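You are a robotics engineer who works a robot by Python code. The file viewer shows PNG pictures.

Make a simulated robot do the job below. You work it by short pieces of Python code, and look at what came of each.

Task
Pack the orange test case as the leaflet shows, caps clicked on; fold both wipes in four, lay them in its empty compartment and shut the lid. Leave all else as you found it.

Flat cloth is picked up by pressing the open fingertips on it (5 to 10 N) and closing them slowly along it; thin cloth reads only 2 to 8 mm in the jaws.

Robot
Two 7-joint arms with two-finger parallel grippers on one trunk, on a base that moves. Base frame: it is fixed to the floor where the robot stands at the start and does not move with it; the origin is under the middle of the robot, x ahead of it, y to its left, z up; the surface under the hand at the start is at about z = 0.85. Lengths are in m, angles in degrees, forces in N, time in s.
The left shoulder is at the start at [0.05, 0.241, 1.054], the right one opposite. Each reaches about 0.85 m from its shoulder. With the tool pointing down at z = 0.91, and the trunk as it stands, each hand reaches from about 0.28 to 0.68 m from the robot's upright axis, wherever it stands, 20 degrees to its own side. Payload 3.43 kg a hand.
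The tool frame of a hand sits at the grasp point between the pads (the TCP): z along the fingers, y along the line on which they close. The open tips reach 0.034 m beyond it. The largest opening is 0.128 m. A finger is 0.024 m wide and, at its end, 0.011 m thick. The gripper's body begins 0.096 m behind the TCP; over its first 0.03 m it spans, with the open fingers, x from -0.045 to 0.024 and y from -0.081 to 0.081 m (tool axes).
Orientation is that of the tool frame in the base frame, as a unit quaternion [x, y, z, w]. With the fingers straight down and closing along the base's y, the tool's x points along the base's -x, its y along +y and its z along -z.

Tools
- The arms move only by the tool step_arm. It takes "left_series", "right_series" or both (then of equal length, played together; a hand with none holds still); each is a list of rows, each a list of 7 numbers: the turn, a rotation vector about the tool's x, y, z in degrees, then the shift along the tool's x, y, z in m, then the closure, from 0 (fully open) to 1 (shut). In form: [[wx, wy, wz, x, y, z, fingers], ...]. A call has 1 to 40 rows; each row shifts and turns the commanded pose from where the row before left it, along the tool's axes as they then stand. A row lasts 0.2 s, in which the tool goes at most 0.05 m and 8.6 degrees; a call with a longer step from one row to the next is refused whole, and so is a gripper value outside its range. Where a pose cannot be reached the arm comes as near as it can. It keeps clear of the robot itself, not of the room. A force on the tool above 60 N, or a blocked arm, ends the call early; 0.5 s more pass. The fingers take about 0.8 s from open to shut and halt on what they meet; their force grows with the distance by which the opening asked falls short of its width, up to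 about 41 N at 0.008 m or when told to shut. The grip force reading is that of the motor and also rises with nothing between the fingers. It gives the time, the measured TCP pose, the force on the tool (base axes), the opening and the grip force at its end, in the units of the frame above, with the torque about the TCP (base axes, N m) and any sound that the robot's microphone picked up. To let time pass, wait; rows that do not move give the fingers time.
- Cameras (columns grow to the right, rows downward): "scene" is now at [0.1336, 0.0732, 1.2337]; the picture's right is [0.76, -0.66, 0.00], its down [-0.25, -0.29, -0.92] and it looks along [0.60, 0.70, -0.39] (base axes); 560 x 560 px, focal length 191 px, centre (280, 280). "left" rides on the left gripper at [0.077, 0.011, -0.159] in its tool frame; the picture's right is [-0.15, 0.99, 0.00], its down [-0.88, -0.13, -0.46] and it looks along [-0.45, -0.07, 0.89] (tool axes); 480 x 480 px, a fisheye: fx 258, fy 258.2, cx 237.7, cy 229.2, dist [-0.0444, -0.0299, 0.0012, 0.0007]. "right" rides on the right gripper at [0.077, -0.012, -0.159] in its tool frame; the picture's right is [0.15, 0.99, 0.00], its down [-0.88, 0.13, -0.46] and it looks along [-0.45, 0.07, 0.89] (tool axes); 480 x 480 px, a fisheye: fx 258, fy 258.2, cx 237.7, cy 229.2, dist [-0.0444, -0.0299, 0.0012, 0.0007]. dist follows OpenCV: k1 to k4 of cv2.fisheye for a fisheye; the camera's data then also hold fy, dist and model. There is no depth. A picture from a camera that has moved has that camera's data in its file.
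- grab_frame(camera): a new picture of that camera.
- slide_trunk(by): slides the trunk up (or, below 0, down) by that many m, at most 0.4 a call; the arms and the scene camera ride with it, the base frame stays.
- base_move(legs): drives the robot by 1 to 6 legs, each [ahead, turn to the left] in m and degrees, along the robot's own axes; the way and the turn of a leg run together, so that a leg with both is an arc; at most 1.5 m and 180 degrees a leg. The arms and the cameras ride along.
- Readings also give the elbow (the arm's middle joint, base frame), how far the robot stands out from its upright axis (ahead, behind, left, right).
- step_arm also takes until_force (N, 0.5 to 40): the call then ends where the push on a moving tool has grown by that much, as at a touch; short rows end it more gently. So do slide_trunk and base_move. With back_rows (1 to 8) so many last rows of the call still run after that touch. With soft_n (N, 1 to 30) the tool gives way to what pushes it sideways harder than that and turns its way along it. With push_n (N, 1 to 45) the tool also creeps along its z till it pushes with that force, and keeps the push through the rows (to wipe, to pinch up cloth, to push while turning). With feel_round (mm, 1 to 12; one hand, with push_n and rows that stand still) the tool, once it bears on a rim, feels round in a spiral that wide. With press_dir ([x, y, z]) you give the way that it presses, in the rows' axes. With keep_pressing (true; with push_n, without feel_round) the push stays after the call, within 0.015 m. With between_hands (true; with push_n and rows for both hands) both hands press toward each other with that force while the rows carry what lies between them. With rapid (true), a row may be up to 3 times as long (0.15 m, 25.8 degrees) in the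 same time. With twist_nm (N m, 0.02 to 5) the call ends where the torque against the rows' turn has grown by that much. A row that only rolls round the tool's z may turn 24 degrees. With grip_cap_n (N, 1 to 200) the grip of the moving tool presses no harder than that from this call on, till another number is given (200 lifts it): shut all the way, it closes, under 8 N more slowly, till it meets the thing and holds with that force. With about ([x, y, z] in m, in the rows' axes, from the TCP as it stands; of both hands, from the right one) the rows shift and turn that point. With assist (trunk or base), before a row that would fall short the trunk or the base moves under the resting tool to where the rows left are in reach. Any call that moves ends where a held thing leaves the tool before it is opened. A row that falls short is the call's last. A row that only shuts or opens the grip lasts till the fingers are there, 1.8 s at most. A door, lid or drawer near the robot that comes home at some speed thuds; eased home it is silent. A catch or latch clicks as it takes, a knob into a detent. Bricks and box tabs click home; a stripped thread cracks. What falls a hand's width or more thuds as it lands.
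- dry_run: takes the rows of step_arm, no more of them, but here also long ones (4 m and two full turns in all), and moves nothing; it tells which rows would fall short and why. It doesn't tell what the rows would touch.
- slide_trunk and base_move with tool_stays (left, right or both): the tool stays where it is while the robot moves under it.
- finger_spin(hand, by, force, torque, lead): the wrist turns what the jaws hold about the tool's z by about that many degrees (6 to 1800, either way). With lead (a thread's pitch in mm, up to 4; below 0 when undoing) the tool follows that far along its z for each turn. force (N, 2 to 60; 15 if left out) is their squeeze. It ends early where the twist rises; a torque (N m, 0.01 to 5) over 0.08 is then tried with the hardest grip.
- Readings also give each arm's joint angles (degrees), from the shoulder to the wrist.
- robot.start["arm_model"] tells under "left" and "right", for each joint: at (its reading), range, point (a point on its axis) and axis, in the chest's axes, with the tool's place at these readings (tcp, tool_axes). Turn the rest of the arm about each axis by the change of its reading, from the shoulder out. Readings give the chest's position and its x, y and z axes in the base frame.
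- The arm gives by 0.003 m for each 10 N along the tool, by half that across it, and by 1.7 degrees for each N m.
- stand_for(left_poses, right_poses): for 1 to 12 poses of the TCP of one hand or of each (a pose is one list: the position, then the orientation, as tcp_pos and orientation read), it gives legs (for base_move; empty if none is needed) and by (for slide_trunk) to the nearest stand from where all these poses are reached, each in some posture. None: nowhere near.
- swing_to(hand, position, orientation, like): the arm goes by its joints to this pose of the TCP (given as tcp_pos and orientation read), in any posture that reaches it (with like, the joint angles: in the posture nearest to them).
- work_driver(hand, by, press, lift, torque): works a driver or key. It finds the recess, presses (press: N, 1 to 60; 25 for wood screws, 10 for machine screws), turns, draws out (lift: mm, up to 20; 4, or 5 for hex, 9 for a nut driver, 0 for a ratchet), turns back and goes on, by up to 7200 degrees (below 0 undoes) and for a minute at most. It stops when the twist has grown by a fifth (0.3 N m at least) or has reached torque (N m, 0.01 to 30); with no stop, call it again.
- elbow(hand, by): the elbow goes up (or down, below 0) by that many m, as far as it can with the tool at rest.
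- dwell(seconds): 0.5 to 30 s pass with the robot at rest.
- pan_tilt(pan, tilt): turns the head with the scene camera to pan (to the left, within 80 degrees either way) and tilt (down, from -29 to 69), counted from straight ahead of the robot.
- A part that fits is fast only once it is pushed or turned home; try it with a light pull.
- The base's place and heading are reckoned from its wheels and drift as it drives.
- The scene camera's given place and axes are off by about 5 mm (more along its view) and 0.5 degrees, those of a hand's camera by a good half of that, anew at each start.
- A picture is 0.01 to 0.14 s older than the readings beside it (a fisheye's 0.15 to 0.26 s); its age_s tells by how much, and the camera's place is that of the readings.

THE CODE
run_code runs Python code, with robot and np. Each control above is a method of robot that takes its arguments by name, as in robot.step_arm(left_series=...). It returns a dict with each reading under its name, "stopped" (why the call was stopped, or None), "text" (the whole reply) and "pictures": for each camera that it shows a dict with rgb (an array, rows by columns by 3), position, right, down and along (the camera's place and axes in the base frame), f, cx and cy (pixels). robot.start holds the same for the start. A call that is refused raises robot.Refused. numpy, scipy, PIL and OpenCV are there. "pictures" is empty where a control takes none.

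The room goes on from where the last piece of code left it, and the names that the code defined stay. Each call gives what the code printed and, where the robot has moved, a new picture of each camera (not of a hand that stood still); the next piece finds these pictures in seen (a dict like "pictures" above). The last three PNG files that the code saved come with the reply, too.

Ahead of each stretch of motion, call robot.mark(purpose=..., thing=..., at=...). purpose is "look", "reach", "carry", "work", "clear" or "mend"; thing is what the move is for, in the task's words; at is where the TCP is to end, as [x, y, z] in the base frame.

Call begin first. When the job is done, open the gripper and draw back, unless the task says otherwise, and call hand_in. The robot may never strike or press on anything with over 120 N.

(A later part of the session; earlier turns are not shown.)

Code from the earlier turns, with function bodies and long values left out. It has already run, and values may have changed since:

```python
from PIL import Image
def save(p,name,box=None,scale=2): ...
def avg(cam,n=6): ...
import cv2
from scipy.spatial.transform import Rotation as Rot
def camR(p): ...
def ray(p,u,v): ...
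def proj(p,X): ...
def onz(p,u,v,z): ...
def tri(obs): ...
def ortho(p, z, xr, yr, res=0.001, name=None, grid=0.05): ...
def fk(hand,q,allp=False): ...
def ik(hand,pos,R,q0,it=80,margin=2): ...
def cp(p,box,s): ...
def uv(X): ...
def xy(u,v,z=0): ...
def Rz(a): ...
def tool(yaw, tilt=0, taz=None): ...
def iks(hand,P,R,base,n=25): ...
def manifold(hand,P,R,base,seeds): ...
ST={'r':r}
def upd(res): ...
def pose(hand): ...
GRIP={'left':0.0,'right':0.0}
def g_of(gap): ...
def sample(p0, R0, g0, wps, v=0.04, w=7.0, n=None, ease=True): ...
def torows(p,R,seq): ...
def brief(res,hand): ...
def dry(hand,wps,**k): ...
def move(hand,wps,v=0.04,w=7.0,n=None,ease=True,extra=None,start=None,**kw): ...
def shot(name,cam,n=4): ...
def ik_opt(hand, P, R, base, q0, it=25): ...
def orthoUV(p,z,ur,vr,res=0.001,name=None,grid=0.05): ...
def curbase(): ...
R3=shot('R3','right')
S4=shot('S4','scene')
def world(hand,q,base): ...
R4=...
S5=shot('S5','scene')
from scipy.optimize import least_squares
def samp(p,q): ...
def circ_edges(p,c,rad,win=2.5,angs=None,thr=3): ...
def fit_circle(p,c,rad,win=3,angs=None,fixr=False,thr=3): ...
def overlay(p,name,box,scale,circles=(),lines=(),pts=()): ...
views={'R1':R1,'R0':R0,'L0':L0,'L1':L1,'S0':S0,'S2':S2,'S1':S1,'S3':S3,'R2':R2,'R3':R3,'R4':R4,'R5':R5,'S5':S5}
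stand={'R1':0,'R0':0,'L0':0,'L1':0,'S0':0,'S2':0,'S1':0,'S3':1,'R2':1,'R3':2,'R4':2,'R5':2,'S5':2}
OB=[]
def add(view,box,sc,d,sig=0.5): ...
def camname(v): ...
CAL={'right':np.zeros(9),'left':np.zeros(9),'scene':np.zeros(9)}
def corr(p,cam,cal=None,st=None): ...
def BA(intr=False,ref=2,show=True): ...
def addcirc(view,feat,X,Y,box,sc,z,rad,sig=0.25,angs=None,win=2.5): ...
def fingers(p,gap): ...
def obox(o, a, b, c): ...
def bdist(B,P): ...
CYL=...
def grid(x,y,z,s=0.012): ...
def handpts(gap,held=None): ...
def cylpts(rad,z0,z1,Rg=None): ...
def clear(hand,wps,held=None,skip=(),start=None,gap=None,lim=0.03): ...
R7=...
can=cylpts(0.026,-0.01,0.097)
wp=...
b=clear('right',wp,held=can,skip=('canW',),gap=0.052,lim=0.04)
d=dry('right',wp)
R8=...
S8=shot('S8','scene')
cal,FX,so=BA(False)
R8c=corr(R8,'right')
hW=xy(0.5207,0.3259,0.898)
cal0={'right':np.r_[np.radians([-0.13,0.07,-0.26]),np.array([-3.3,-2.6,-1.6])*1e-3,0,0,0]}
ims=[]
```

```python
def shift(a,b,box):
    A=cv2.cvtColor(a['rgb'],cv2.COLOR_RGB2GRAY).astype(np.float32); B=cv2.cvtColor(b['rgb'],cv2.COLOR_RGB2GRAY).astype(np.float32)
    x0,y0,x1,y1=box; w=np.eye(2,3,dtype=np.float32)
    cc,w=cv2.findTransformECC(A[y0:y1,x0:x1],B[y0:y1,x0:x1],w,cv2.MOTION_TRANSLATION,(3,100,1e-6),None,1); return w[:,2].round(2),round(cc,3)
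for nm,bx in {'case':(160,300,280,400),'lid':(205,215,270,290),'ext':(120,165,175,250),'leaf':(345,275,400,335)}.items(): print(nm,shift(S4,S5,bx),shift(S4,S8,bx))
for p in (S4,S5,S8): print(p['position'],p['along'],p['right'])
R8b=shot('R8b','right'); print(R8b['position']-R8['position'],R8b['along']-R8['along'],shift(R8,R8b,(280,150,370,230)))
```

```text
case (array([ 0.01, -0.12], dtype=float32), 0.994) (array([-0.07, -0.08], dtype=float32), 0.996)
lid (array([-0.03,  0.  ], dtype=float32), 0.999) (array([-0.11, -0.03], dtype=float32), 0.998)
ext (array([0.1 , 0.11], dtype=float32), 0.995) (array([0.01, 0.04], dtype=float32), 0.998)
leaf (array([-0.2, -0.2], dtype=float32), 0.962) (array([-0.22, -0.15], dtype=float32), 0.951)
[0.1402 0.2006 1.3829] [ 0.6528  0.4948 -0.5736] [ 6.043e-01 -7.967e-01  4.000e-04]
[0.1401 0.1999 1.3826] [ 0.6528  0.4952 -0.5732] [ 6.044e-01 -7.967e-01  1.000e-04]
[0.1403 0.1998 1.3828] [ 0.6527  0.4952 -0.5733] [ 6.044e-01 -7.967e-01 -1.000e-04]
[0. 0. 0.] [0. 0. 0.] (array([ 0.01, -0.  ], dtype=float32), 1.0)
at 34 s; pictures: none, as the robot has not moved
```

```python
QV={'R0':[152.5,-4.1,-116.1,52.3,155.9,-109.4,53.2],'R4':[-3.1,127.6,23.3,113.0,122.3,-94.1,112.8],'R5':[47.3,122.6,-41.9,79.3,106.5,-100.8,49.0],'R6':[77.6,137.3,-75.8,102.5,100.3,-93.7,-42.4],'R7':[83.1,135.5,-96.6,105.2,91.4,-77.7,-39.3],'R8':[3.0,117.2,-6.8,123.6,111.4,-72.8,8.8]}
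for v in ('R1','R2','R3'): QV[v]=QV['R0']
def jcam(hand,q):
    # Jacobian of the camera pose in the camera's own axes (rot rad, shift m) per rad of each joint
    p,R,pts,ax=fk(hand,q,True); pc=p+R@np.array([0.077,-0.011,-0.160]); Rc=R@Rot.from_rotvec(np.radians([-22.33,-19.33,79.9])).as_matrix()
    return np.vstack([Rc.T@ax.T,Rc.T@np.cross(ax,pc-pts).T])
from scipy.sparse import lil_matrix
def BA2(sq=0.1,sv=(0.05,0.0004),intr=False,only=None,show=True,ref=2):
    use=[o for o in OB if only is None or o[0] in only]
    feats=sorted({o[1] for o in use if sum(1 for a in use if a[1]==o[1])>1}); obs=[o for o in use if o[1] in feats]
    sts=sorted(set(stand.values())-{ref})
    X0=np.array([tri([(corr(views[o[0]],camname(o[0])),o[2],o[3]) for o in obs if o[1]==k])[0] for k in feats])
    cams=['right','left','scene']; nS=3*len(sts)
    pri=np.concatenate([[np.radians(a)]*3+[b,b,b*c]+([0.01,2,2] if intr else [1e-5,1e-3,1e-3]) for a,b,c in ((.3,.003,1.5),(.3,.003,1.5),(.5,.005,2))])
    mean=np.zeros(27); mean[25:27]=-0.5
    byv={v:[o for o in obs if o[0]==v] for v in views if any(o[0]==v for o in obs)}; vs=list(byv)
    idx={v:[feats.index(o[1]) for o in os_] for v,os_ in byv.items()}; JQ={v:jcam('right',QV[v]) for v in vs if v in QV}
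    AR={v:np.array([o[2:5] for o in os_]) for v,os_ in byv.items()}
    n1=27+nS; n2=n1+7; n3=n2+6*len(vs); fi={k:i for i,k in enumerate(feats)}
    def res(x,detail=False):
        cal=(x[:27]*pri+mean).reshape(3,9); so={s_:x[27+3*i:30+3*i]*[.01,.01,1] for i,s_ in enumerate(sts)}; X=X0+x[n3:].reshape(-1,3)*.01
        dq=np.radians(x[n1:n2]*sq); out=[x[:27],x[27:n1]*.5,x[n1:n3]]; det={}; cv_={}
        for j,v in enumerate(vs):
            c=camname(v); cc=cal[cams.index(c)].copy(); cc[:6]+=x[n2+6*j:n2+6*j+6]*([np.radians(sv[0])]*3+[sv[1]]*3)
            if v in JQ: cc[:6]+=JQ[v]@dq
            q=corr(views[v],c,cc,so.get(stand[v])); a=AR[v]; cv_[v]=cc
            e=proj(q,X[idx[v]])-a[:,:2]; out.append((e/a[:,2:]).ravel()); det[v]=e
        g=lambda k:X[fi[k]]
        hs=np.array([g(k) for k in ('hW','hR','hB','hM','hLo','hLa')])
        out+= [(hs[:,2]-hs[:,2].mean())/3e-4,(hs[0]+hs[2]-2*hs[1])/3e-4,(hs[3]+hs[5]-2*hs[4])/3e-4,(hs[0]-hs[3]-hs[2]+hs[5])/3e-4]
        zs=np.array([g(k)[2] for k in ('rimFR','rimFL','rimBR','rimBL') if k in fi]); out.append((zs-zs.mean())/5e-4)
        return (cal,so,X,det,dq,cv_) if detail else np.concatenate(out)
    o=least_squares(res,np.zeros(n3+3*len(feats)),loss='soft_l1',f_scale=1.5,max_nfev=25)
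    cal,so,X,det,dq,cv_=res(o.x,True)
    if show:
        print('cost',round(o.cost,1),'dq',np.degrees(dq).round(2))
        for i,c in enumerate(cams): print(c,np.degrees(cal[i,:3]).round(2),(cal[i,3:6]*1e3).round(1),cal[i,6:].round(3))
        print({v:round(float(np.sqrt((e**2).mean())),2) for v,e in det.items()})
        print([(v,byv[v][i][1],e[i].round(1).tolist()) for v,e in det.items() for i in range(len(e)) if np.abs(e[i]).max()>1.1])
    return {c:cal[i] for i,c in enumerate(cams)},dict(zip(feats,X)),dq,cv_
OB[:]=[o for o in OB if not (o[1]=='lidTR' and o[0] in ('R5','R8','R4','R3'))]
for kw in (dict(sq=0.1),dict(sq=0.3,intr=True)):
    cal,FX,dq,CV=BA2(**kw)
    print({k:uv(FX[k]).round(4).tolist() for k in ('hW','hM','hLa','rimFR','rimBR','leafBaseBL','nozW','capR')})
    print({v:(np.degrees(c[:3]).round(2).tolist(),(c[3:6]*1e3).round(1).tolist()) for v,c in CV.items() if v in QV and v>'R2'})
```

```text
cost 113.1 dq [ 0.05 -0.11  0.04  0.07 -0.01  0.01 -0.03]
right [-0.18  0.1  -0.24] [-2.4 -1.  -1.8] [ 0. -0. -0.]
left [ 0.02  0.21 -0.08] [ 2.3 -0.8  1.4] [ 0. -0.  0.]
scene [ 0.33  0.03 -0.22] [ -6.2   1.3 -13.1] [-0.  -0.5 -0.5]
{'R1': 0.61, 'R0': 0.47, 'L0': 0.48, 'L1': 0.39, 'S0': 0.41, 'S2': 0.31, 'S1': 0.55, 'S3': 0.35, 'R2': 0.37, 'R3': 0.28, 'R4': 0.41, 'R5': 0.55, 'S5': 0.32, 'R6': 0.29, 'R7': 0.27, 'R8': 0.65}
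[('R1', 'handleL', [0.8, -2.7]), ('S1', 'lidTR', [-1.6, 0.1]), ('R5', 'nozW', [-0.0, -1.6]), ('R8', 'rimBR', [-1.0, 1.2])]
{'hW': [0.5226, 0.3279, 0.8934], 'hM': [0.415, 0.3298, 0.8933], 'hLa': [0.417, 0.4755, 0.8933], 'rimFR': [0.3613, 0.2938, 0.9285], 'rimBR': [0.5795, 0.2918, 0.9292], 'leafBaseBL': [0.6504, 0.1921, 0.8513], 'nozW': [0.7203, 0.051, 0.9882], 'capR': [0.7618, 0.2882, 0.8785]}
{'R3': ([-0.19, 0.06, -0.43], [-1.4, -1.7, -1.7]), 'R4': ([-0.12, 0.24, -0.28], [-2.7, -1.0, -1.9]), 'R5': ([-0.14, 0.26, -0.37], [-1.8, -1.5, -1.6]), 'R6': ([-0.25, 0.16, -0.45], [-2.8, -0.1, -1.2]), 'R7': ([-0.26, 0.16, -0.45], [-2.7, 0.1, -1.3]), 'R8': ([-0.31, 0.24, -0.31], [-1.9, -0.9, -1.6])}
cost 74.3 dq [-0.01 -0.16  0.12  0.14 -0.13 -0.05 -0.11]
right [-0.35  0.29  0.04] [-3.4 -1.9 -3. ] [-0.     0.603 -0.156]
left [-0.13  0.09 -0.1 ] [ 2.  -0.   0.5] [ 0.002 -0.449  0.517]
scene [ 0.55  0.12 -0.14] [ -5.1   1.6 -14.3] [ 0.001 -0.09  -0.894]
{'R1': 0.23, 'R0': 0.39, 'L0': 0.44, 'L1': 0.36, 'S0': 0.36, 'S2': 0.26, 'S1': 0.45, 'S3': 0.3, 'R2': 0.35, 'R3': 0.22, 'R4': 0.32, 'R5': 0.37, 'S5': 0.25, 'R6': 0.13, 'R7': 0.19, 'R8': 0.49}
[('L0', 'hW', [0.3, 1.3]), ('S1', 'lidTR', [-1.2, 0.2]), ('R8', 'rimBR', [-1.2, 1.1])]
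{'hW': [0.5234, 0.3278, 0.8952], 'hM': [0.4157, 0.3296, 0.8951], 'hLa': [0.4177, 0.4749, 0.8952], 'rimFR': [0.3619, 0.2936, 0.9297], 'rimBR': [0.5798, 0.2912, 0.9304], 'leafBaseBL': [0.651, 0.1917, 0.8524], 'nozW': [0.7215, 0.0504, 0.9894], 'capR': [0.7617, 0.2878, 0.8796]}
{'R3': ([-0.27, 0.15, -0.37], [-2.2, -2.9, -2.4]), 'R4': ([-0.42, 0.46, -0.17], [-3.9, -2.3, -2.6]), 'R5': ([-0.3, 0.39, -0.33], [-2.7, -2.9, -2.9]), 'R6': ([-0.24, 0.36, -0.37], [-4.3, -0.3, -2.6]), 'R7': ([-0.28, 0.39, -0.4], [-4.1, -0.3, -2.7]), 'R8': ([-0.42, 0.51, -0.26], [-2.6, -1.4, -3.2])}
at 34 s; pictures: none, as the robot has not moved
```

```python
CAL.update(cal)
def told(X,v):
    # where a true point appears in the told frame of view v (mount calibration only)
    a=corr(views[v],'right',CV[v]); b=corr(views[v],'right')
    return b['position']+camR(b)@(camR(a).T@(X-a['position']))
for k in ('hW','hR','hB','hM','hLo','hLa'): print(k,uv(told(FX[k],'R8')).round(4))
R8c=corr(R8,'right'); p,R=pose('right'); hW=told(FX['hW'],'R8')
c,rr,md,n=fit_circle(R8c,hW,0.0272,angs=np.r_[np.arange(-72,20,5),np.arange(-150,-120,5)],fixr=True,thr=2); print('hole arc',uv(c).round(4),md,n)
cb,rr,md,n=fit_circle(R8c,p+R@[0,0,0.097],0.026,angs=np.arange(-72-60,-72+61,5),fixr=True); print('can foot',uv(cb).round(4),md,n,R.T@(cb-p))
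overlay(R8c,'a.png',(190,125,290,225),9,circles=[(hW,.0272),(cb,.026)])
```

```text
hW [0.5252 0.3277 0.8946]
hR [0.5267 0.4003 0.8946]
hB [0.5282 0.473  0.8946]
hM [0.4176 0.3302 0.8945]
hLo [0.419  0.4028 0.8945]
hLa [0.4205 0.4754 0.8944]
hole arc [0.5249 0.3281 0.8946] 0.3423686679194409 25
can foot [0.5198 0.3268 0.9484] 0.19145549330167275 25 [-0.00183779  0.0005311   0.09700129]
at 34 s; pictures: a.png
```

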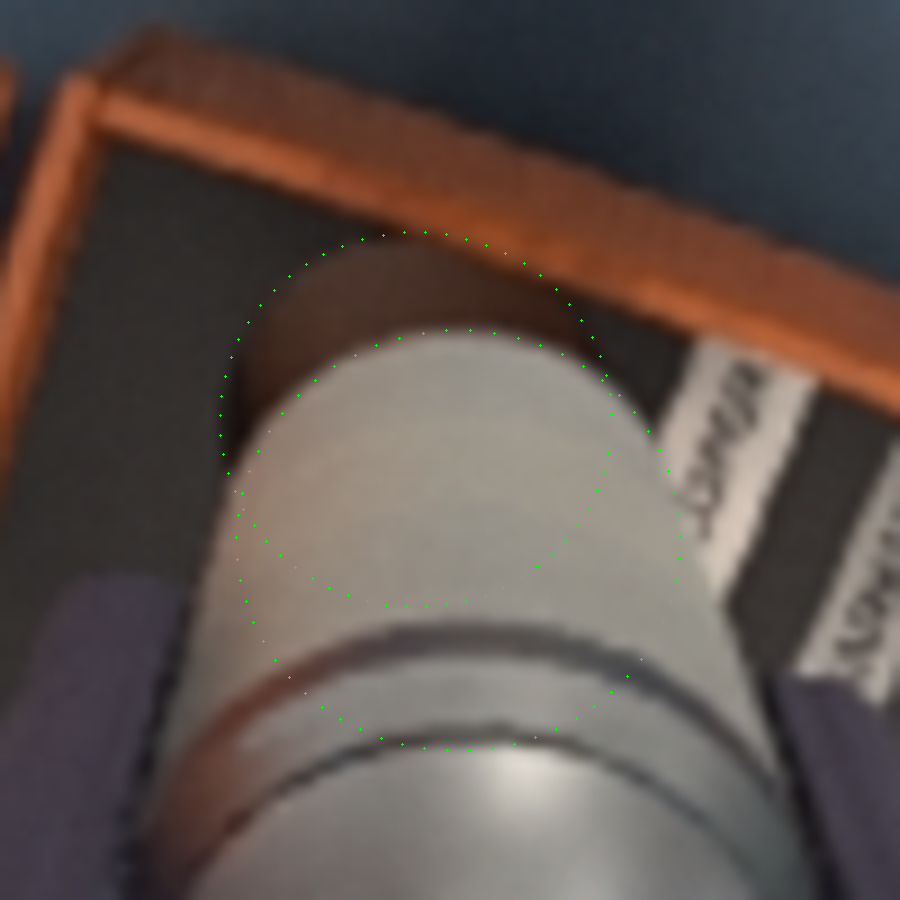

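```python
tgt=p+np.r_[(hW+c)[:2]/2-cb[:2],0]
move('right',[(np.r_[tgt[:2],1.03],tool(108)),(np.r_[tgt[:2],1.0],tool(108))],v=0.025)
R9=shot('R9','right'); R9c=corr(R9,'right'); p,R=pose('right')
def holeoff(pic,hk,others,rad,zf=0.895):
    # hole centre from the other holes that show in this picture
    q=corr(pic,'right'); ds=[]
    for k in others:
        c,rr,md,n=fit_circle(q,np.r_[HT[k][:2],zf],HRAD[k]); ds.append(c-np.r_[HT[k][:2],zf]); print('  ',k,((c-HT[k])*1e3).round(1),round(rr,4),round(md,2))
    return np.r_[HT[hk][:2],zf]+np.mean(ds,0)
HT={k:told(FX[k],'R8') for k in ('hW','hR','hB','hM','hLo','hLa')}; HRAD={'hW':.0272,'hR':.0272,'hB':.0272,'hM':.0139,'hLo':.0221,'hLa':.0169}
h=holeoff(R9,'hW',['hM'],0.0272)
cb,rr,md,n=fit_circle(R9c,p+R@[0,0,0.097],0.026,angs=np.arange(-72-60,-72+61,5),fixr=True); print('can foot',uv(cb).round(4),'hole',uv(h).round(4))
overlay(R9c,'a.png',(180,120,340,240),7,circles=[(h,.0272),(cb,.026)])
```

```text
right t 35.0 pos [0.4752, 0.3958, 0.9996] uv [0.5257 0.3258 0.9996] F [-0.3, 1.4, -1.3] T [-0.31, -0.13, -0.01] gap 0.0508 gf 20.7 
   q [-3.1, 114.7, -8.9, 123.9, 104.9, -66.9, 10.9] el [0.591, 0.143, 1.3491] chest [0.0656, 0.0741, 1.2235] stopped None
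   >> right joints allow a turn about the tool's z of: [180.0, -180.0]
   err mm [-0.1 -0.2 -0.4] deg [-0.07 -0.09 -0.18]
   hM [-4.  -0.6  0.5] 0.0139 0.12
can foot [0.5256 0.3266 0.9026] hole [0.5212 0.3277 0.895 ]
at 35 s; pictures: scene, right, a.png
```

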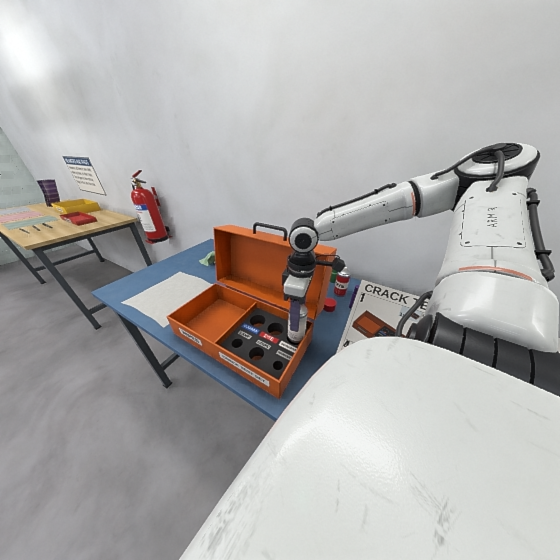

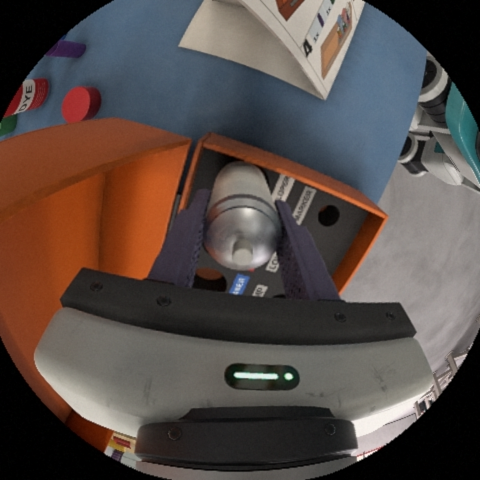

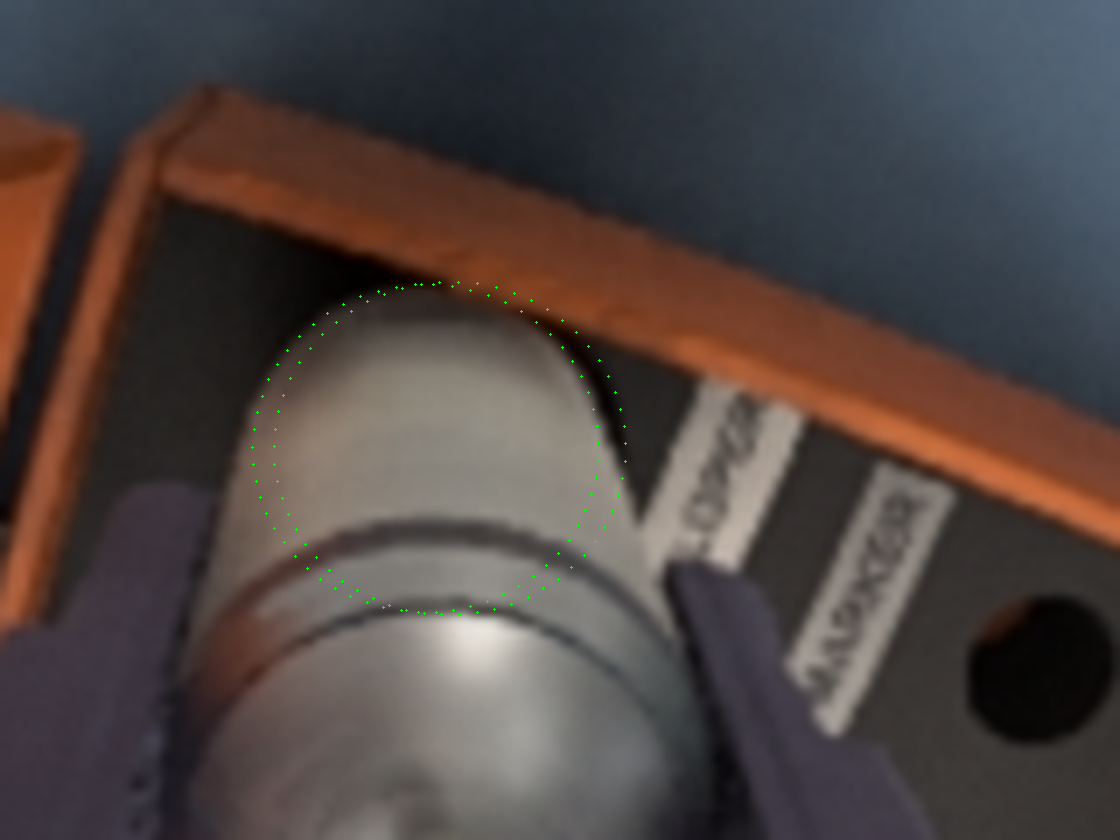

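```python
r=upd(robot.dwell(seconds=0.5))
R9b=shot('R9b','right'); print(R9['age_s'],R9b['age_s'],R9b['position']-R9['position'],shift(R9,R9b,(290,170,390,240)))
R9c=corr(R9b,'right'); p,R=pose('right')
h=holeoff(R9b,'hW',['hM'],0.0272); print(uv(h),uv(p))
overlay(R9c,'a.png',(180,120,340,240),7,circles=[(h,.0272),(p+R@[-0.0012,0,0.097],.026)])
```

```text
0.248 0.222 [-0.0002  0.      0.0004] (array([1.07, 1.22], dtype=float32), 0.991)
   hM [-6.9  0.3  0.5] 0.0141 0.13
[0.51844392 0.32893422 0.895     ] [0.52546205 0.32584088 1.0001    ]
at 36 s; pictures: scene, a.png
```

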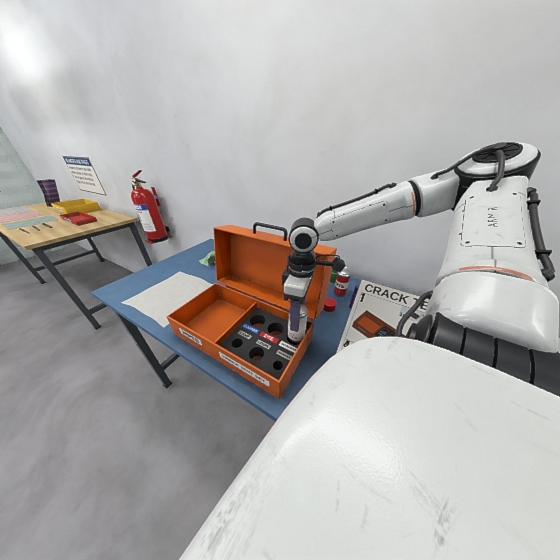

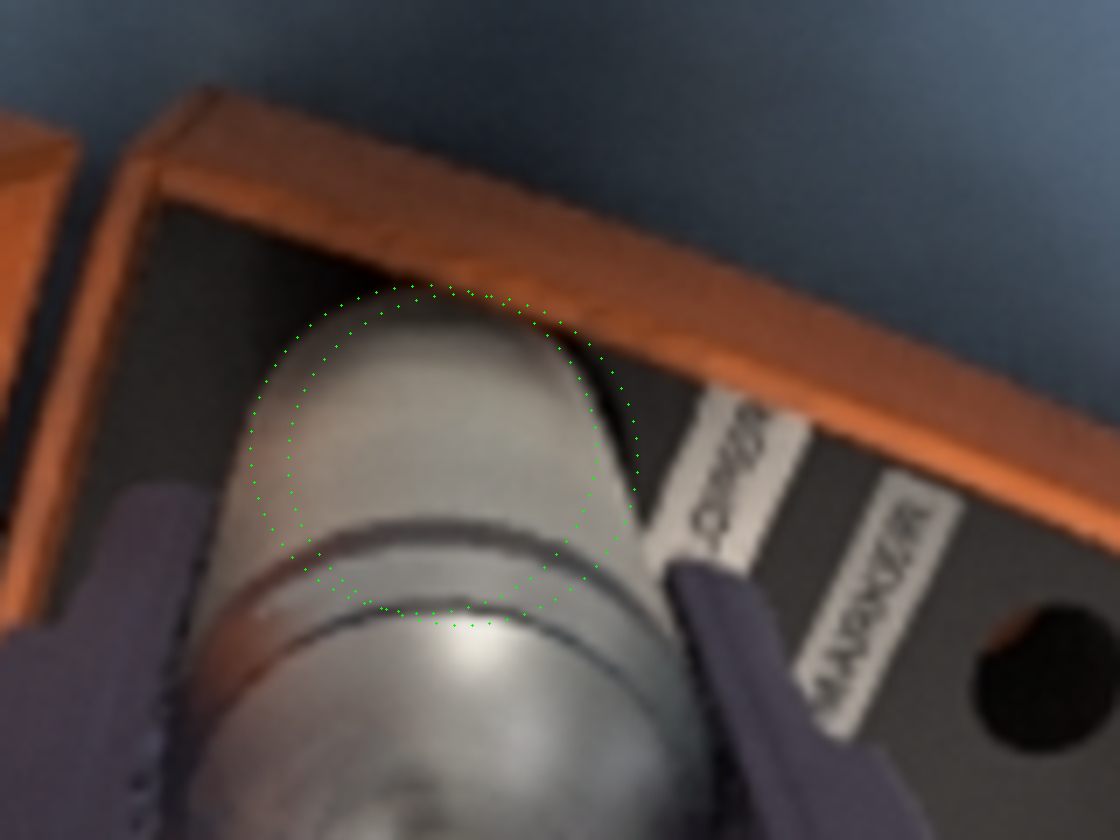

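```python
save(R9b,'a.png',None,2.3)
import inspect
STALE={'R3':(0.2,0.002),'R4':(0.2,0.002),'R5':(0.3,0.004),'R6':(0.4,0.003),'R8':(0.3,0.004)}
def BA3(sq=0.07,sv=(0.04,0.0003),show=True,ref=2):
    use=OB
    feats=sorted({o[1] for o in use if sum(1 for a in use if a[1]==o[1])>1}); obs=[o for o in use if o[1] in feats]
    sts=sorted(set(stand.values())-{ref})
    X0=np.array([tri([(corr(views[o[0]],camname(o[0])),o[2],o[3]) for o in obs if o[1]==k])[0] for k in feats])
    cams=['right','left','scene']; nS=3*len(sts)
    pri=np.concatenate([[np.radians(a)]*3+[b,b,b*c]+[1e-5,1e-3,1e-3] for a,b,c in ((.3,.003,1.5),(.3,.003,1.5),(.5,.005,2))])
    mean=np.zeros(27); mean[25:27]=-0.5
    byv={v:[o for o in obs if o[0]==v] for v in views if any(o[0]==v for o in obs)}; vs=list(byv)
    idx={v:[feats.index(o[1]) for o in os_] for v,os_ in byv.items()}; JQ={v:jcam('right',QV[v]) for v in vs if v in QV}
    AR={v:np.array([o[2:5] for o in os_]) for v,os_ in byv.items()}
    n1=27+nS; n2=n1+7; n3=n2+6*len(vs); fi={k:i for i,k in enumerate(feats)}
    def res(x,detail=False):
        cal=(x[:27]*pri+mean).reshape(3,9); so={s_:x[27+3*i:30+3*i]*[.01,.01,1] for i,s_ in enumerate(sts)}; X=X0+x[n3:].reshape(-1,3)*.01
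        dq=np.radians(x[n1:n2]*sq); out=[x[:27],x[27:n1]*.5,x[n1:n3]]; det={}; cv_={}
        for j,v in enumerate(vs):
            c=camname(v); cc=cal[cams.index(c)].copy(); s_=STALE.get(v,sv); cc[:6]+=x[n2+6*j:n2+6*j+6]*([np.radians(s_[0])]*3+[s_[1]]*3)
            if v in JQ: cc[:6]+=JQ[v]@dq
            q=corr(views[v],c,cc,so.get(stand[v])); a=AR[v]; cv_[v]=cc
            e=proj(q,X[idx[v]])-a[:,:2]; out.append((e/a[:,2:]).ravel()); det[v]=e
        g=lambda k:X[fi[k]]
        hs=np.array([g(k) for k in ('hW','hR','hB','hM','hLo','hLa')])
        out+= [(hs[:,2]-hs[:,2].mean())/3e-4,(hs[0]+hs[2]-2*hs[1])/3e-4,(hs[3]+hs[5]-2*hs[4])/3e-4,(hs[0]-hs[3]-hs[2]+hs[5])/3e-4]
        zs=np.array([g(k)[2] for k in ('rimFR','rimFL','rimBR','rimBL') if k in fi]); out.append((zs-zs.mean())/5e-4)
        q=corr(views['R7'],'right',cal[0]); P0,R0_=views['R7']['tcp']; out.append([(R0_.T@(onz(q,*NOZH,0.986)-P0))[1]/4e-4])
        return (cal,so,X,det,dq,cv_) if detail else np.concatenate(out)
    o=least_squares(res,np.zeros(n3+3*len(feats)),loss='soft_l1',f_scale=1.5,max_nfev=25)
    cal,so,X,det,dq,cv_=res(o.x,True)
    if show:
        print('cost',round(o.cost,1),'dq',np.degrees(dq).round(2))
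        for i,c in enumerate(cams): print(c,np.degrees(cal[i,:3]).round(2),(cal[i,3:6]*1e3).round(1))
        print({v:round(float(np.sqrt((e**2).mean())),2) for v,e in det.items()})
        print([(v,byv[v][i][1],e[i].round(1).tolist()) for v,e in det.items() for i in range(len(e)) if np.abs(e[i]).max()>1.1])
    return {c:cal[i] for i,c in enumerate(cams)},dict(zip(feats,X)),dq,cv_
NOZH=[o[2:4] for o in OB if o[1]=='nozW_held'][0]
```

```text
at 36 s; pictures: a.png
```

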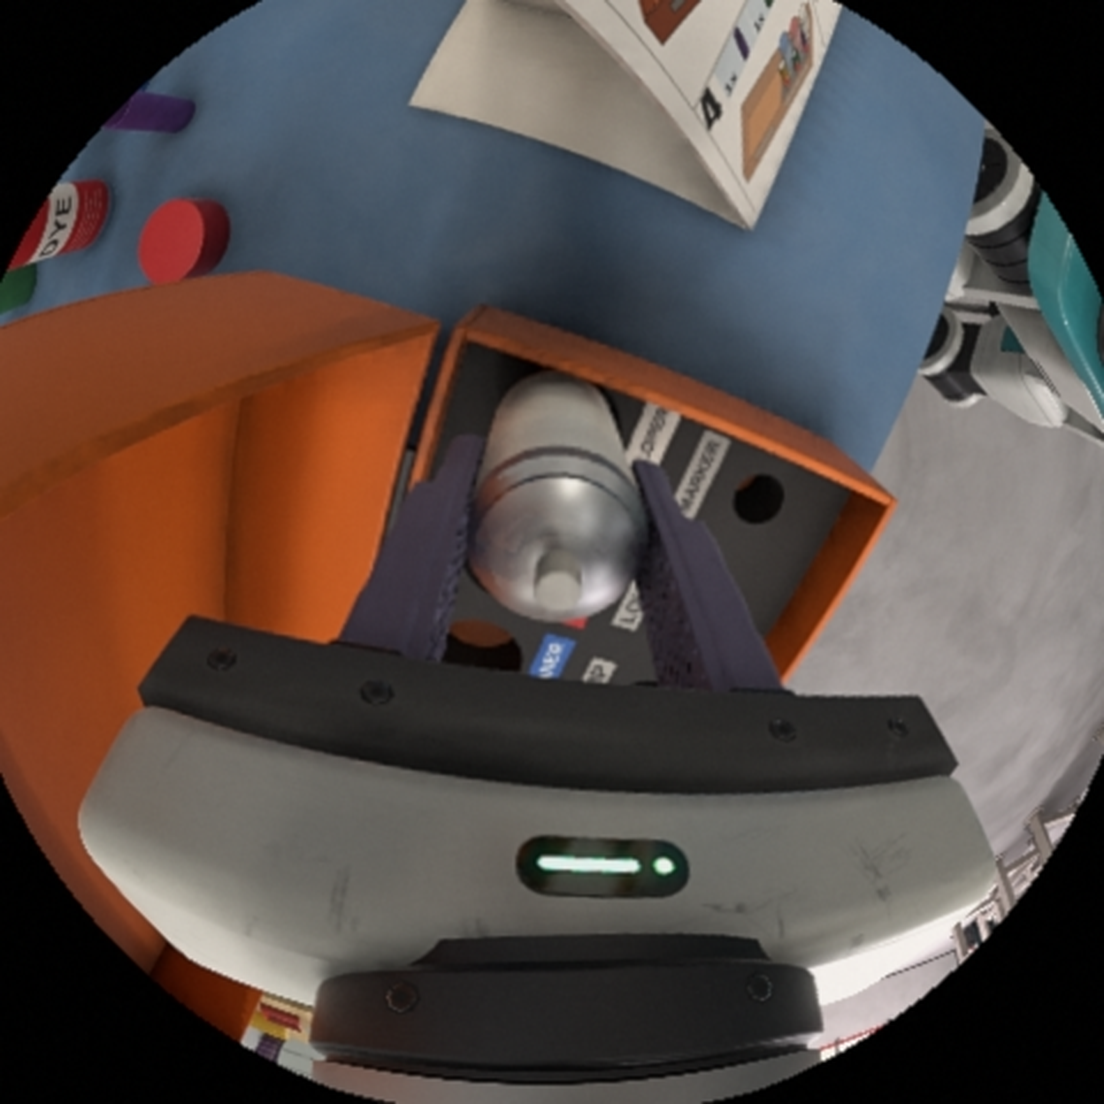

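```python
views['R9']=R9b; stand['R9']=2; QV['R9']=ST['r']['right_joint angles']
addcirc('R9','hM',759,498,(0,0),2.3,0.898,0.0138)
addcirc('R9','capR',172,243,(0,0),2.3,0.88,0.0255)
add('R9',(0,0),2.3,dict(leafBaseBL=(410,105),leafBL=(752,231),rimFR=(897,501)))
cal,FX,dq,CV=BA3(); CAL.update(cal)
for k in ('hW','hR','hB','hM','hLo','hLa','rimFR','leafBaseBL','capR','nozB','nozR'): print(k,uv(FX[k]).round(4),uv(told(FX[k],'R9')).round(4))
R9c=corr(R9b,'right'); R7c=corr(R7,'right'); P7,Rr7=R7['tcp']
cb,rr,md,n=fit_circle(R7c,np.r_[P7[:2],0.85],0.026,angs=np.arange(-82-60,-82+61,5),fixr=True); foot=Rr7.T@(cb-P7); print('foot in tool',foot)
h=told(FX['hW'],'R9')
overlay(R9c,'a.png',(180,120,340,240),7,circles=[(h,.0272),(p+R@foot,.026)]); print(uv(h),uv(p+R@foot))
```

```text
R9 hM [0.4124 0.3305 0.898 ] r 0.014 res 0.11 48
R9 capR [0.7624 0.286  0.88  ] r 0.0258 res 0.13 48
cost 59.7 dq [-0.   -0.02 -0.03  0.04 -0.02 -0.02 -0.02]
right [-0.23  0.14 -0.26] [-3.4 -2.3 -2.2]
left [-0.06  0.09 -0.05] [ 0.8 -0.1  2.2]
scene [ 0.45  0.16 -0.05] [ -5.8   1.5 -13.7]
{'R1': 0.24, 'R0': 0.36, 'L0': 0.49, 'L1': 0.37, 'S0': 0.3, 'S2': 0.25, 'S1': 0.51, 'S3': 0.29, 'R2': 0.33, 'R3': 0.19, 'R4': 0.3, 'R5': 0.31, 'S5': 0.23, 'R6': 0.12, 'R7': 0.02, 'R8': 0.32, 'R9': 0.1}
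[('L0', 'leafBL', [-1.1, 0.1]), ('L0', 'hW', [0.3, 1.4]), ('S1', 'lidTR', [-1.3, 0.2])]
hW [0.521  0.326  0.8985] [0.5212 0.3265 0.8988]
hR [0.5221 0.3981 0.8986] [0.5224 0.3986 0.899 ]
hB [0.5233 0.4702 0.8986] [0.5236 0.4707 0.8991]
hM [0.414  0.3281 0.8985] [0.4142 0.3287 0.8988]
hLo [0.4151 0.4002 0.8986] [0.4153 0.4008 0.8989]
hLa [0.4162 0.4723 0.8986] [0.4165 0.4729 0.8991]
rimFR [0.3601 0.2923 0.9329] [0.3602 0.2929 0.9332]
leafBaseBL [0.6506 0.1892 0.8512] [0.6507 0.1897 0.8514]
capR [0.7603 0.2857 0.8824] [0.7605 0.2861 0.8828]
nozB [ 0.829  -0.0319  0.9867] [ 0.8289 -0.0318  0.9867]
nozR [0.8725 0.2707 0.9895] [0.8727 0.2708 0.9899]
foot in tool [-0.00111355  0.00029552  0.09709555]
[0.52118533 0.32645874 0.8988458 ] [0.52539508 0.32675695 0.90300196]
at 36 s; pictures: a.png
```

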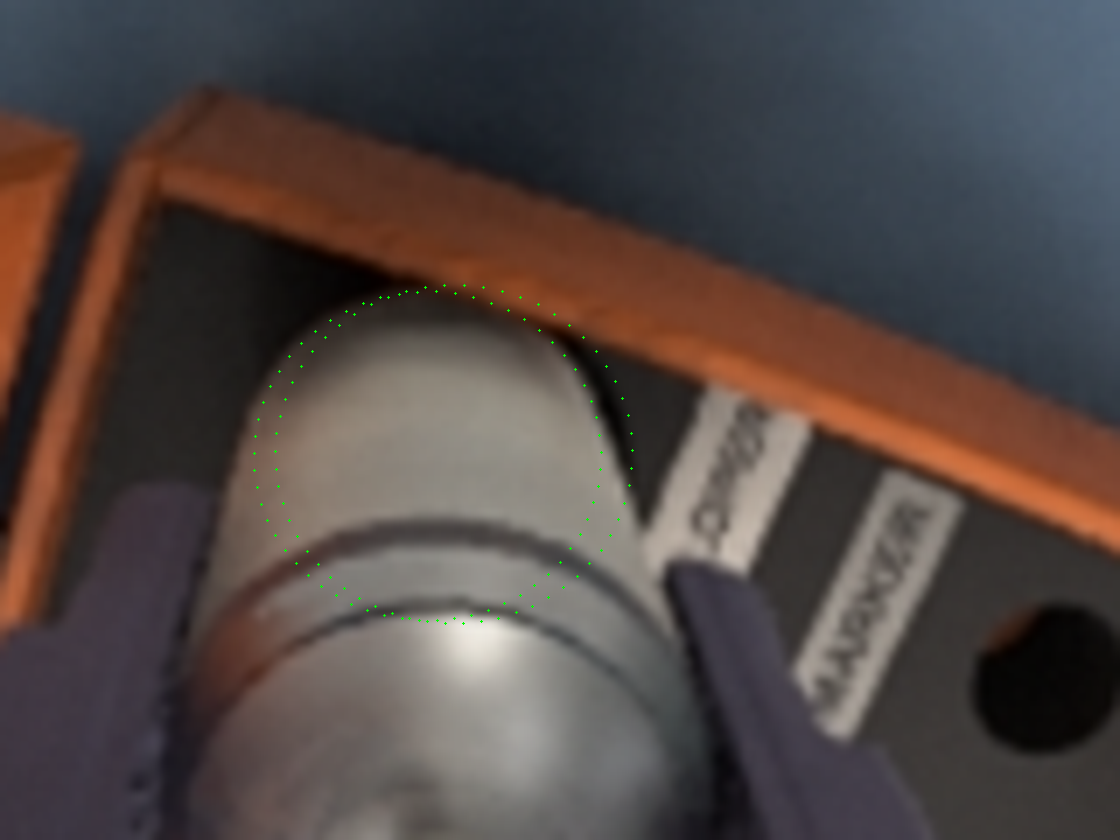

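```python
HT={k:told(FX[k],'R9') for k in HRAD}
tg=HT['hW']-tool(108)@foot; 
robot.mark(purpose="carry", thing="white can", at=[tg[0],tg[1],0.952])
p,R=pose('right')
seq=[(np.r_[tg[:2],0.9995],tool(108),1.0),(np.r_[tg[:2],0.999],tool(108),1.0)]+[(np.r_[tg[:2],z],tool(108),1.0) for z in np.arange(0.994,0.943,-0.005)]
r=upd(robot.step_arm(right_series=torows(p,R,seq),until_force=7)); brief(r,'right')
```

```text
right t 38.8 pos [0.4709, 0.3955, 0.9521] uv [0.5214 0.3261 0.9521] F [-1.2, 1.0, -0.2] T [-0.26, -0.28, 0.0] gap 0.0508 gf 21.0 
   q [-12.3, 110.7, -7.0, 123.9, 97.2, -62.2, 14.2] el [0.599, 0.158, 1.324] chest [0.0651, 0.0739, 1.2234] stopped stopped in row 13 (right hand): the force on the tool changed by as much as was asked; the commanded pose now lies on the row's line, as far along as the tool got
   >> right joints allow a turn about the tool's z of: [180.0, -180.0]
   >> stopped in row 13 (right hand): the force on the tool changed by as much as was asked; the commanded pose now lies on the row's line, as far along as the tool got
at 39 s; pictures: scene, right
```

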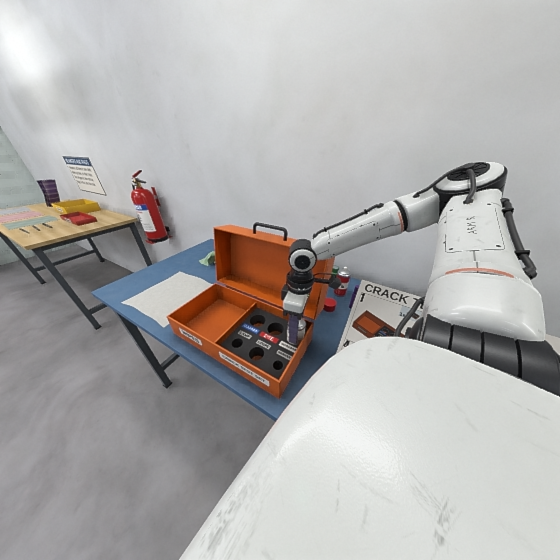

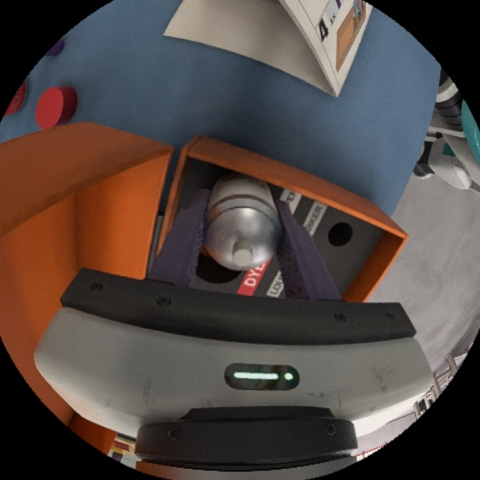

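```python
CYL['canW']=(0.5212,0.3265,.026,.992); CYL['canR']=(0.8727,0.271,.026,.989)
def still(hand,n=2): return [[0,0,0,0,0,0,GRIP[hand]]]*n
def go(hand,wps,purpose,thing,held=None,skip=(),gap=None,minclear=0.006,settle=0,at=None,pre=None,**kw):
    b=clear(hand,wps,held=held,skip=skip,gap=gap); 
    p,R=pose(hand); rows,seq=sample(p,R,GRIP[hand],wps,kw.pop('v',0.04),kw.pop('w',7.0))
    d=robot.dry_run(**{hand+'_series':rows})
    if 'every row' not in d['text'] or (b and min(v[0] for v in b.values())<minclear):
        print('NOT RUN:',d['text']); return None
    robot.mark(purpose=purpose,thing=thing,at=[float(x) for x in (wps[-1][0] if at is None else at)])
    rows=(pre or [])+rows+[[0,0,0,0,0,0,rows[-1][6]]]*settle
    res=upd(robot.step_arm(**{hand+'_series':rows},**kw)); GRIP[hand]=rows[-1][6]; brief(res,hand); q,S=pose(hand)
    print('   err mm',((q-seq[-1][0])*1000).round(1),'deg',np.degrees(Rot.from_matrix(S@seq[-1][1].T).as_rotvec()).round(2))
    return res
def grip(hand,gap,purpose,thing,**kw):
    robot.mark(purpose=purpose,thing=thing,at=pose(hand)[0].tolist())
    g=1.0 if gap is None else g_of(gap); res=upd(robot.step_arm(**{hand+'_series':[[0,0,0,0,0,0,g]]},**kw)); GRIP[hand]=g; brief(res,hand); return res
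grip('right',0.068,'clear','white can')
p,R=pose('right')
wp=[(np.r_[p[:2],1.04],tool(108)),(xy(0.52,0.275,1.14),tool(106,3,40)),(xy(0.63,0.195,1.195),tool(104,8,25),g_of(0.075)),(xy(0.80,0.225,1.15),tool(100,5,20),g_of(0.08)),(xy(0.8727,0.268,1.06),tool(98),g_of(0.08))]
r=go('right',wp,'reach','red can',settle=2)
if r: R10=shot('R10','right'); save(R10,'a.png',None,2.3)
```

```text
right t 39.5 pos [0.4715, 0.3946, 0.952] uv [0.5218 0.3251 0.952 ] F [-1.3, 0.8, -0.4] T [-0.33, -0.46, 0.1] gap 0.068 gf 0.0 
   q [-11.8, 110.7, -7.6, 124.0, 97.2, -62.2, 14.2] el [0.599, 0.157, 1.324] chest [0.0654, 0.0739, 1.2235] stopped None
   >> right joints allow a turn about the tool's z of: [180.0, -180.0]
clear: {'lidside': (0.013, 'body', [0.522, 0.325, 0.959]), 'lidlow': (0.013, 'finger', [0.522, 0.325, 0.959]), 'wallR': (0.011, 'finger', [0.522, 0.325, 0.959]), 'wallB': (0.007, 'finger', [0.522, 0.325, 0.959]), 'canW': (0.008, 'finger', [0.522, 0.325, 1.018]), 'lidtop': (0.026, 'body', [0.522, 0.325, 1.041])}
right t 44.0 pos [0.8258, 0.388, 1.0604] uv [0.8718 0.2693 1.0604] F [0.5, 0.4, -1.3] T [-0.14, 0.04, 0.18] gap 0.0785 gf 0.1 
   q [-32.5, 108.8, 9.8, 39.7, 118.1, -87.5, -52.8] el [0.601, 0.188, 1.3] chest [0.0654, 0.0741, 1.223] stopped None
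   >> right joints allow a turn about the tool's z of: [230.0, -120.0]
   err mm [-1.1  1.2  0.4] deg [-0.3  -0.35  0.03]
at 44 s; pictures: scene, right, a.png
```

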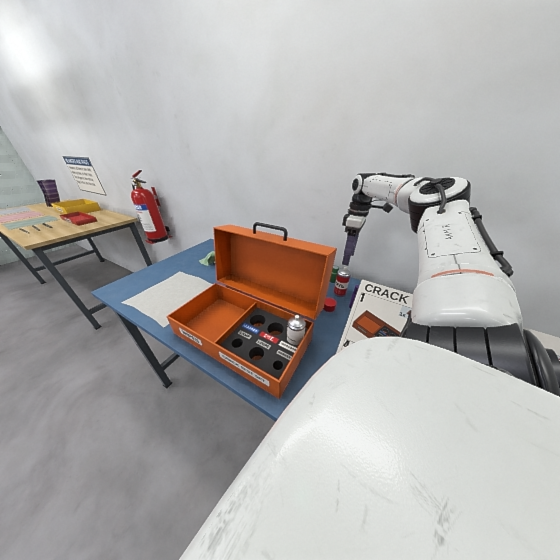

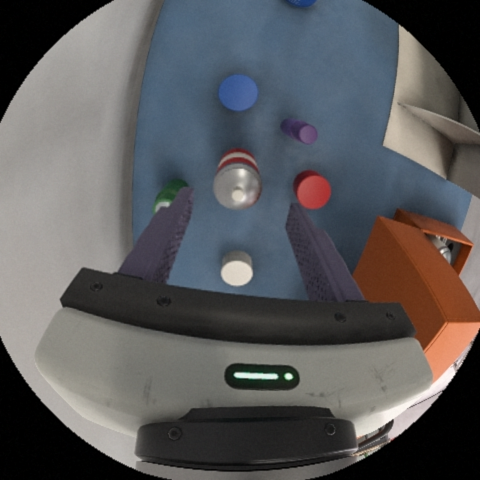

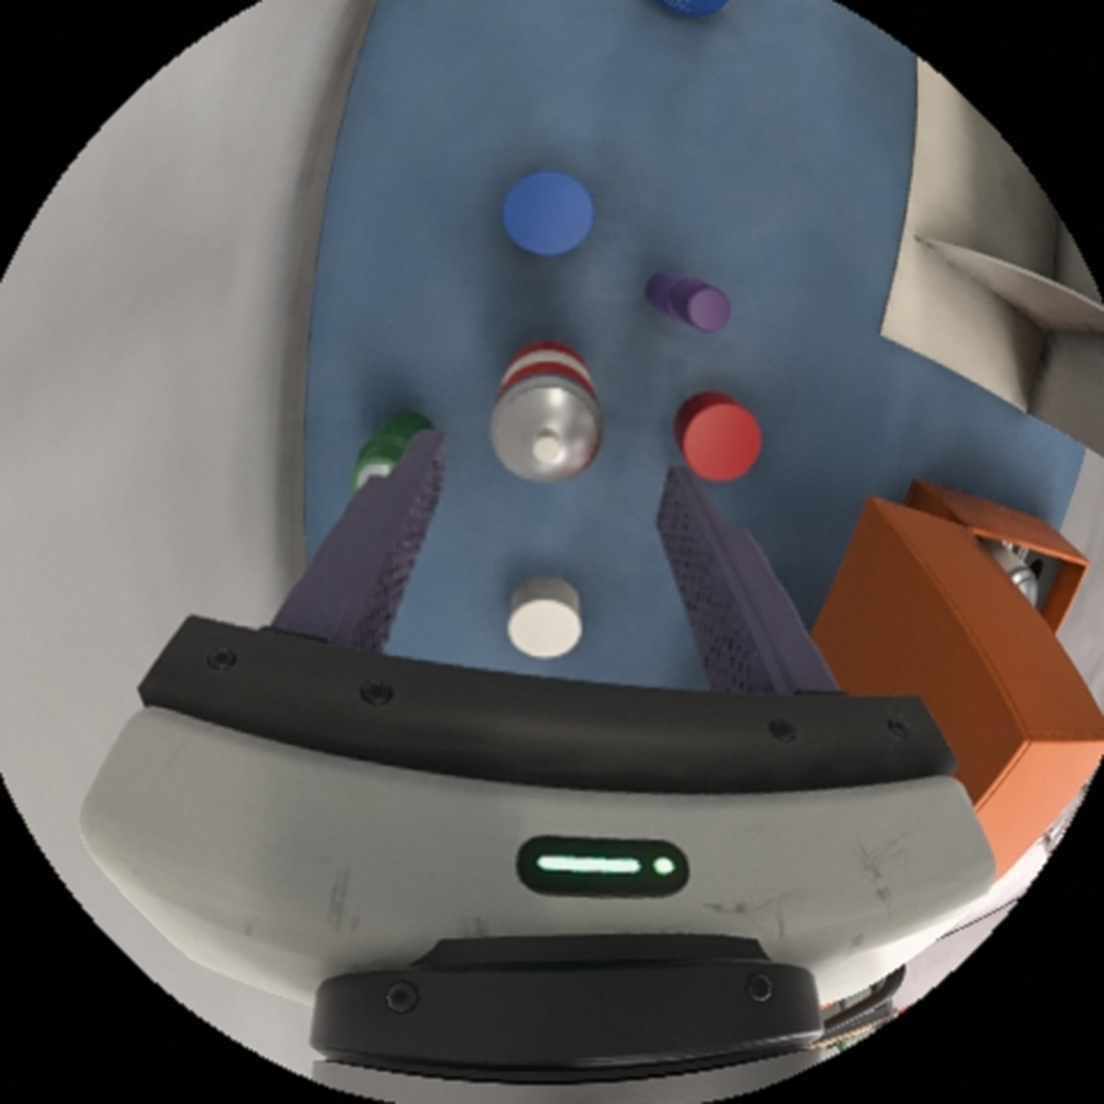

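```python
def meas(pic,X,Y,z,rad,cam='right',sc=2.3,win=2.5,**k):
    q=corr(pic,cam); c=onz(q,X/sc-.5,Y/sc-.5,z); c,rr,md,n=fit_circle(q,c,rad,win,**k); print('  ',uv(c).round(4),'r',round(rr,4),'res',round(md,2),n); return c
nR=meas(R10,546,449,0.987,0.0058,win=2)
q=corr(R10,'right'); cb,rr,md,n=fit_circle(q,np.r_[nR[:2],0.851],0.026,angs=np.arange(-82-50,-82+51,5),fixr=True); print('foot',uv(cb).round(4))
cB=meas(R10,549,213,0.882,0.026); cR=meas(R10,722,441,0.882,0.026); cW=meas(R10,545,628,0.882,0.026); cM=meas(R10,708,310,0.952,0.0105)
t=(nR+cb)/2
wp=[(np.r_[t[:2],1.0],tool(98),g_of(0.078)),(np.r_[t[:2],0.947],tool(98),g_of(0.075))]
r=go('right',wp,'reach','red can',v=0.03)
if r:
    grip('right',None,'reach','red can',grip_cap_n=22); R11=shot('R11','right')
    q=corr(R11,'right'); p,R=pose('right'); cb,rr,md,n=fit_circle(q,np.r_[p[:2],0.85],0.026,angs=np.arange(-82-60,-82+61,5),fixr=True); foot=R.T@(cb-p); print('foot in tool',foot,md)
    Rg=R.copy(); print('tilt at grasp',np.degrees(Rot.from_matrix(R@tool(98).T).as_rotvec()))
```

```text
[0.8749 0.2728 0.987 ] r 0.0055 res 0.12 48
foot [0.8756 0.274  0.851 ]
   [0.8909 0.168  0.882 ] r 0.025 res 0.11 48
   [0.7623 0.2867 0.882 ] r 0.0256 res 0.11 48
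   [0.851 0.443 0.882] r 0.0259 res 0.12 48
   [0.8093 0.2032 0.952 ] r 0.0103 res 0.26 48
clear: {'canR': (0.009, 'finger', [0.875, 0.273, 0.947])}
right t 45.4 pos [0.8286, 0.3926, 0.9468] uv [0.8752 0.2735 0.9468] F [0.3, 1.8, -0.2] T [-0.38, -0.08, 0.04] gap 0.0752 gf 0.0 
   q [-59.6, 106.9, 19.0, 37.4, 130.0, -73.8, -56.2] el [0.603, 0.208, 1.255] chest [0.0654, 0.074, 1.223] stopped None
   >> right joints allow a turn about the tool's z of: [230.0, -120.0]
   err mm [-0.1  0.1 -0.2] deg [0.21 0.42 0.03]
right t 46.9 pos [0.8284, 0.3928, 0.9467] uv [0.875  0.2737 0.9467] F [0.3, 1.3, -0.7] T [-0.39, -0.01, 0.12] gap 0.0508 gf 20.6 
   q [-59.6, 106.9, 19.0, 37.4, 130.0, -73.7, -56.1] el [0.603, 0.208, 1.255] chest [0.0653, 0.074, 1.223] stopped None
   >> right joints allow a turn about the tool's z of: [230.0, -120.0]
foot in tool [-0.00039618  0.0001961   0.09670685] 0.24413261379911955
tilt at grasp [0.1278085  0.49652372 0.11347497]
at 47 s; pictures: scene, right
```

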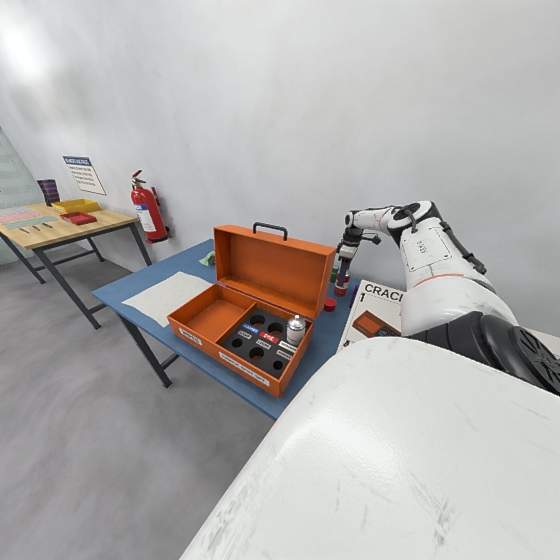

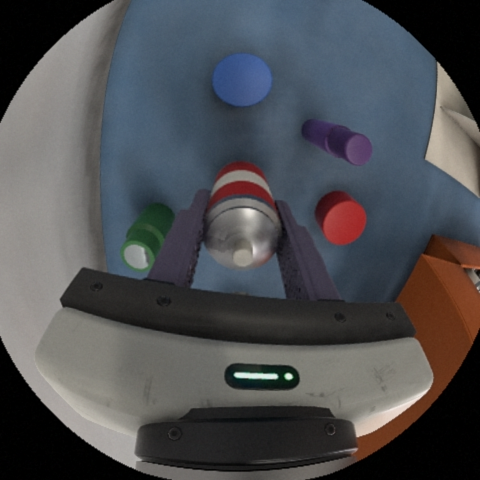

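```python
for k,c in (('capB',cB),('capR',cR),('capW',cW)): CYL[k]=(*uv(c)[:2],.027,.882)
Rp=Rz(0)@Rg; tg=HT['hR']-Rp@foot
wp=[(np.r_[p[:2]+[-0.003,0],1.05],tool(98)),(xy(0.80,0.225,1.17),tool(100,7,20)),(xy(0.63,0.205,1.24),tool(102,11,25)),(xy(0.505,0.265,1.195),tool(102,5,40)),(xy(0.50,0.375,1.125),tool(100)),(np.r_[tg[:2],1.05],Rp),(np.r_[tg[:2],1.004],Rp)]
r=go('right',wp,'carry','red can',held=can,skip=('canR',),gap=0.052,settle=2,at=[tg[0],tg[1],0.952])
if r:
    R12=shot('R12','right'); p,R=pose('right'); h=holeoff(R12,'hR',['hLo'],0.0272,zf=0.899); print(uv(h),uv(p+R@foot))
    overlay(corr(R12,'right'),'a.png',(160,80,360,280),5,circles=[(h,.0272),(p+R@foot,.026)])
```

```text
clear: {'leaflet': (0.024, 'held', [0.586, 0.216, 1.234]), 'canW': (0.014, 'held', [0.512, 0.391, 1.092]), 'lidtop': (0.027, 'body', [0.523, 0.398, 1.045]), 'wallB': (0.028, 'held', [0.523, 0.398, 1.022])}
right t 52.2 pos [0.4627, 0.4674, 1.0024] uv [0.5232 0.3985 1.0024] F [0.4, 0.5, -1.1] T [-0.27, -0.01, -0.04] gap 0.0508 gf 20.6 
   q [-26.4, 129.5, 6.4, 110.5, 119.1, -57.2, 14.6] el [0.546, 0.223, 1.393] chest [0.0655, 0.074, 1.2233] stopped None
   >> right joints allow a turn about the tool's z of: [170.0, -190.0]
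   err mm [-0.2  0.6 -1.6] deg [-0.14 -0.33 -0.09]
   hLo [-0.7  0.4  0.1] 0.022 0.11
[0.52171825 0.39906894 0.899     ] [0.52277745 0.398871   0.90569417]
at 52 s; pictures: scene, right, a.png
```

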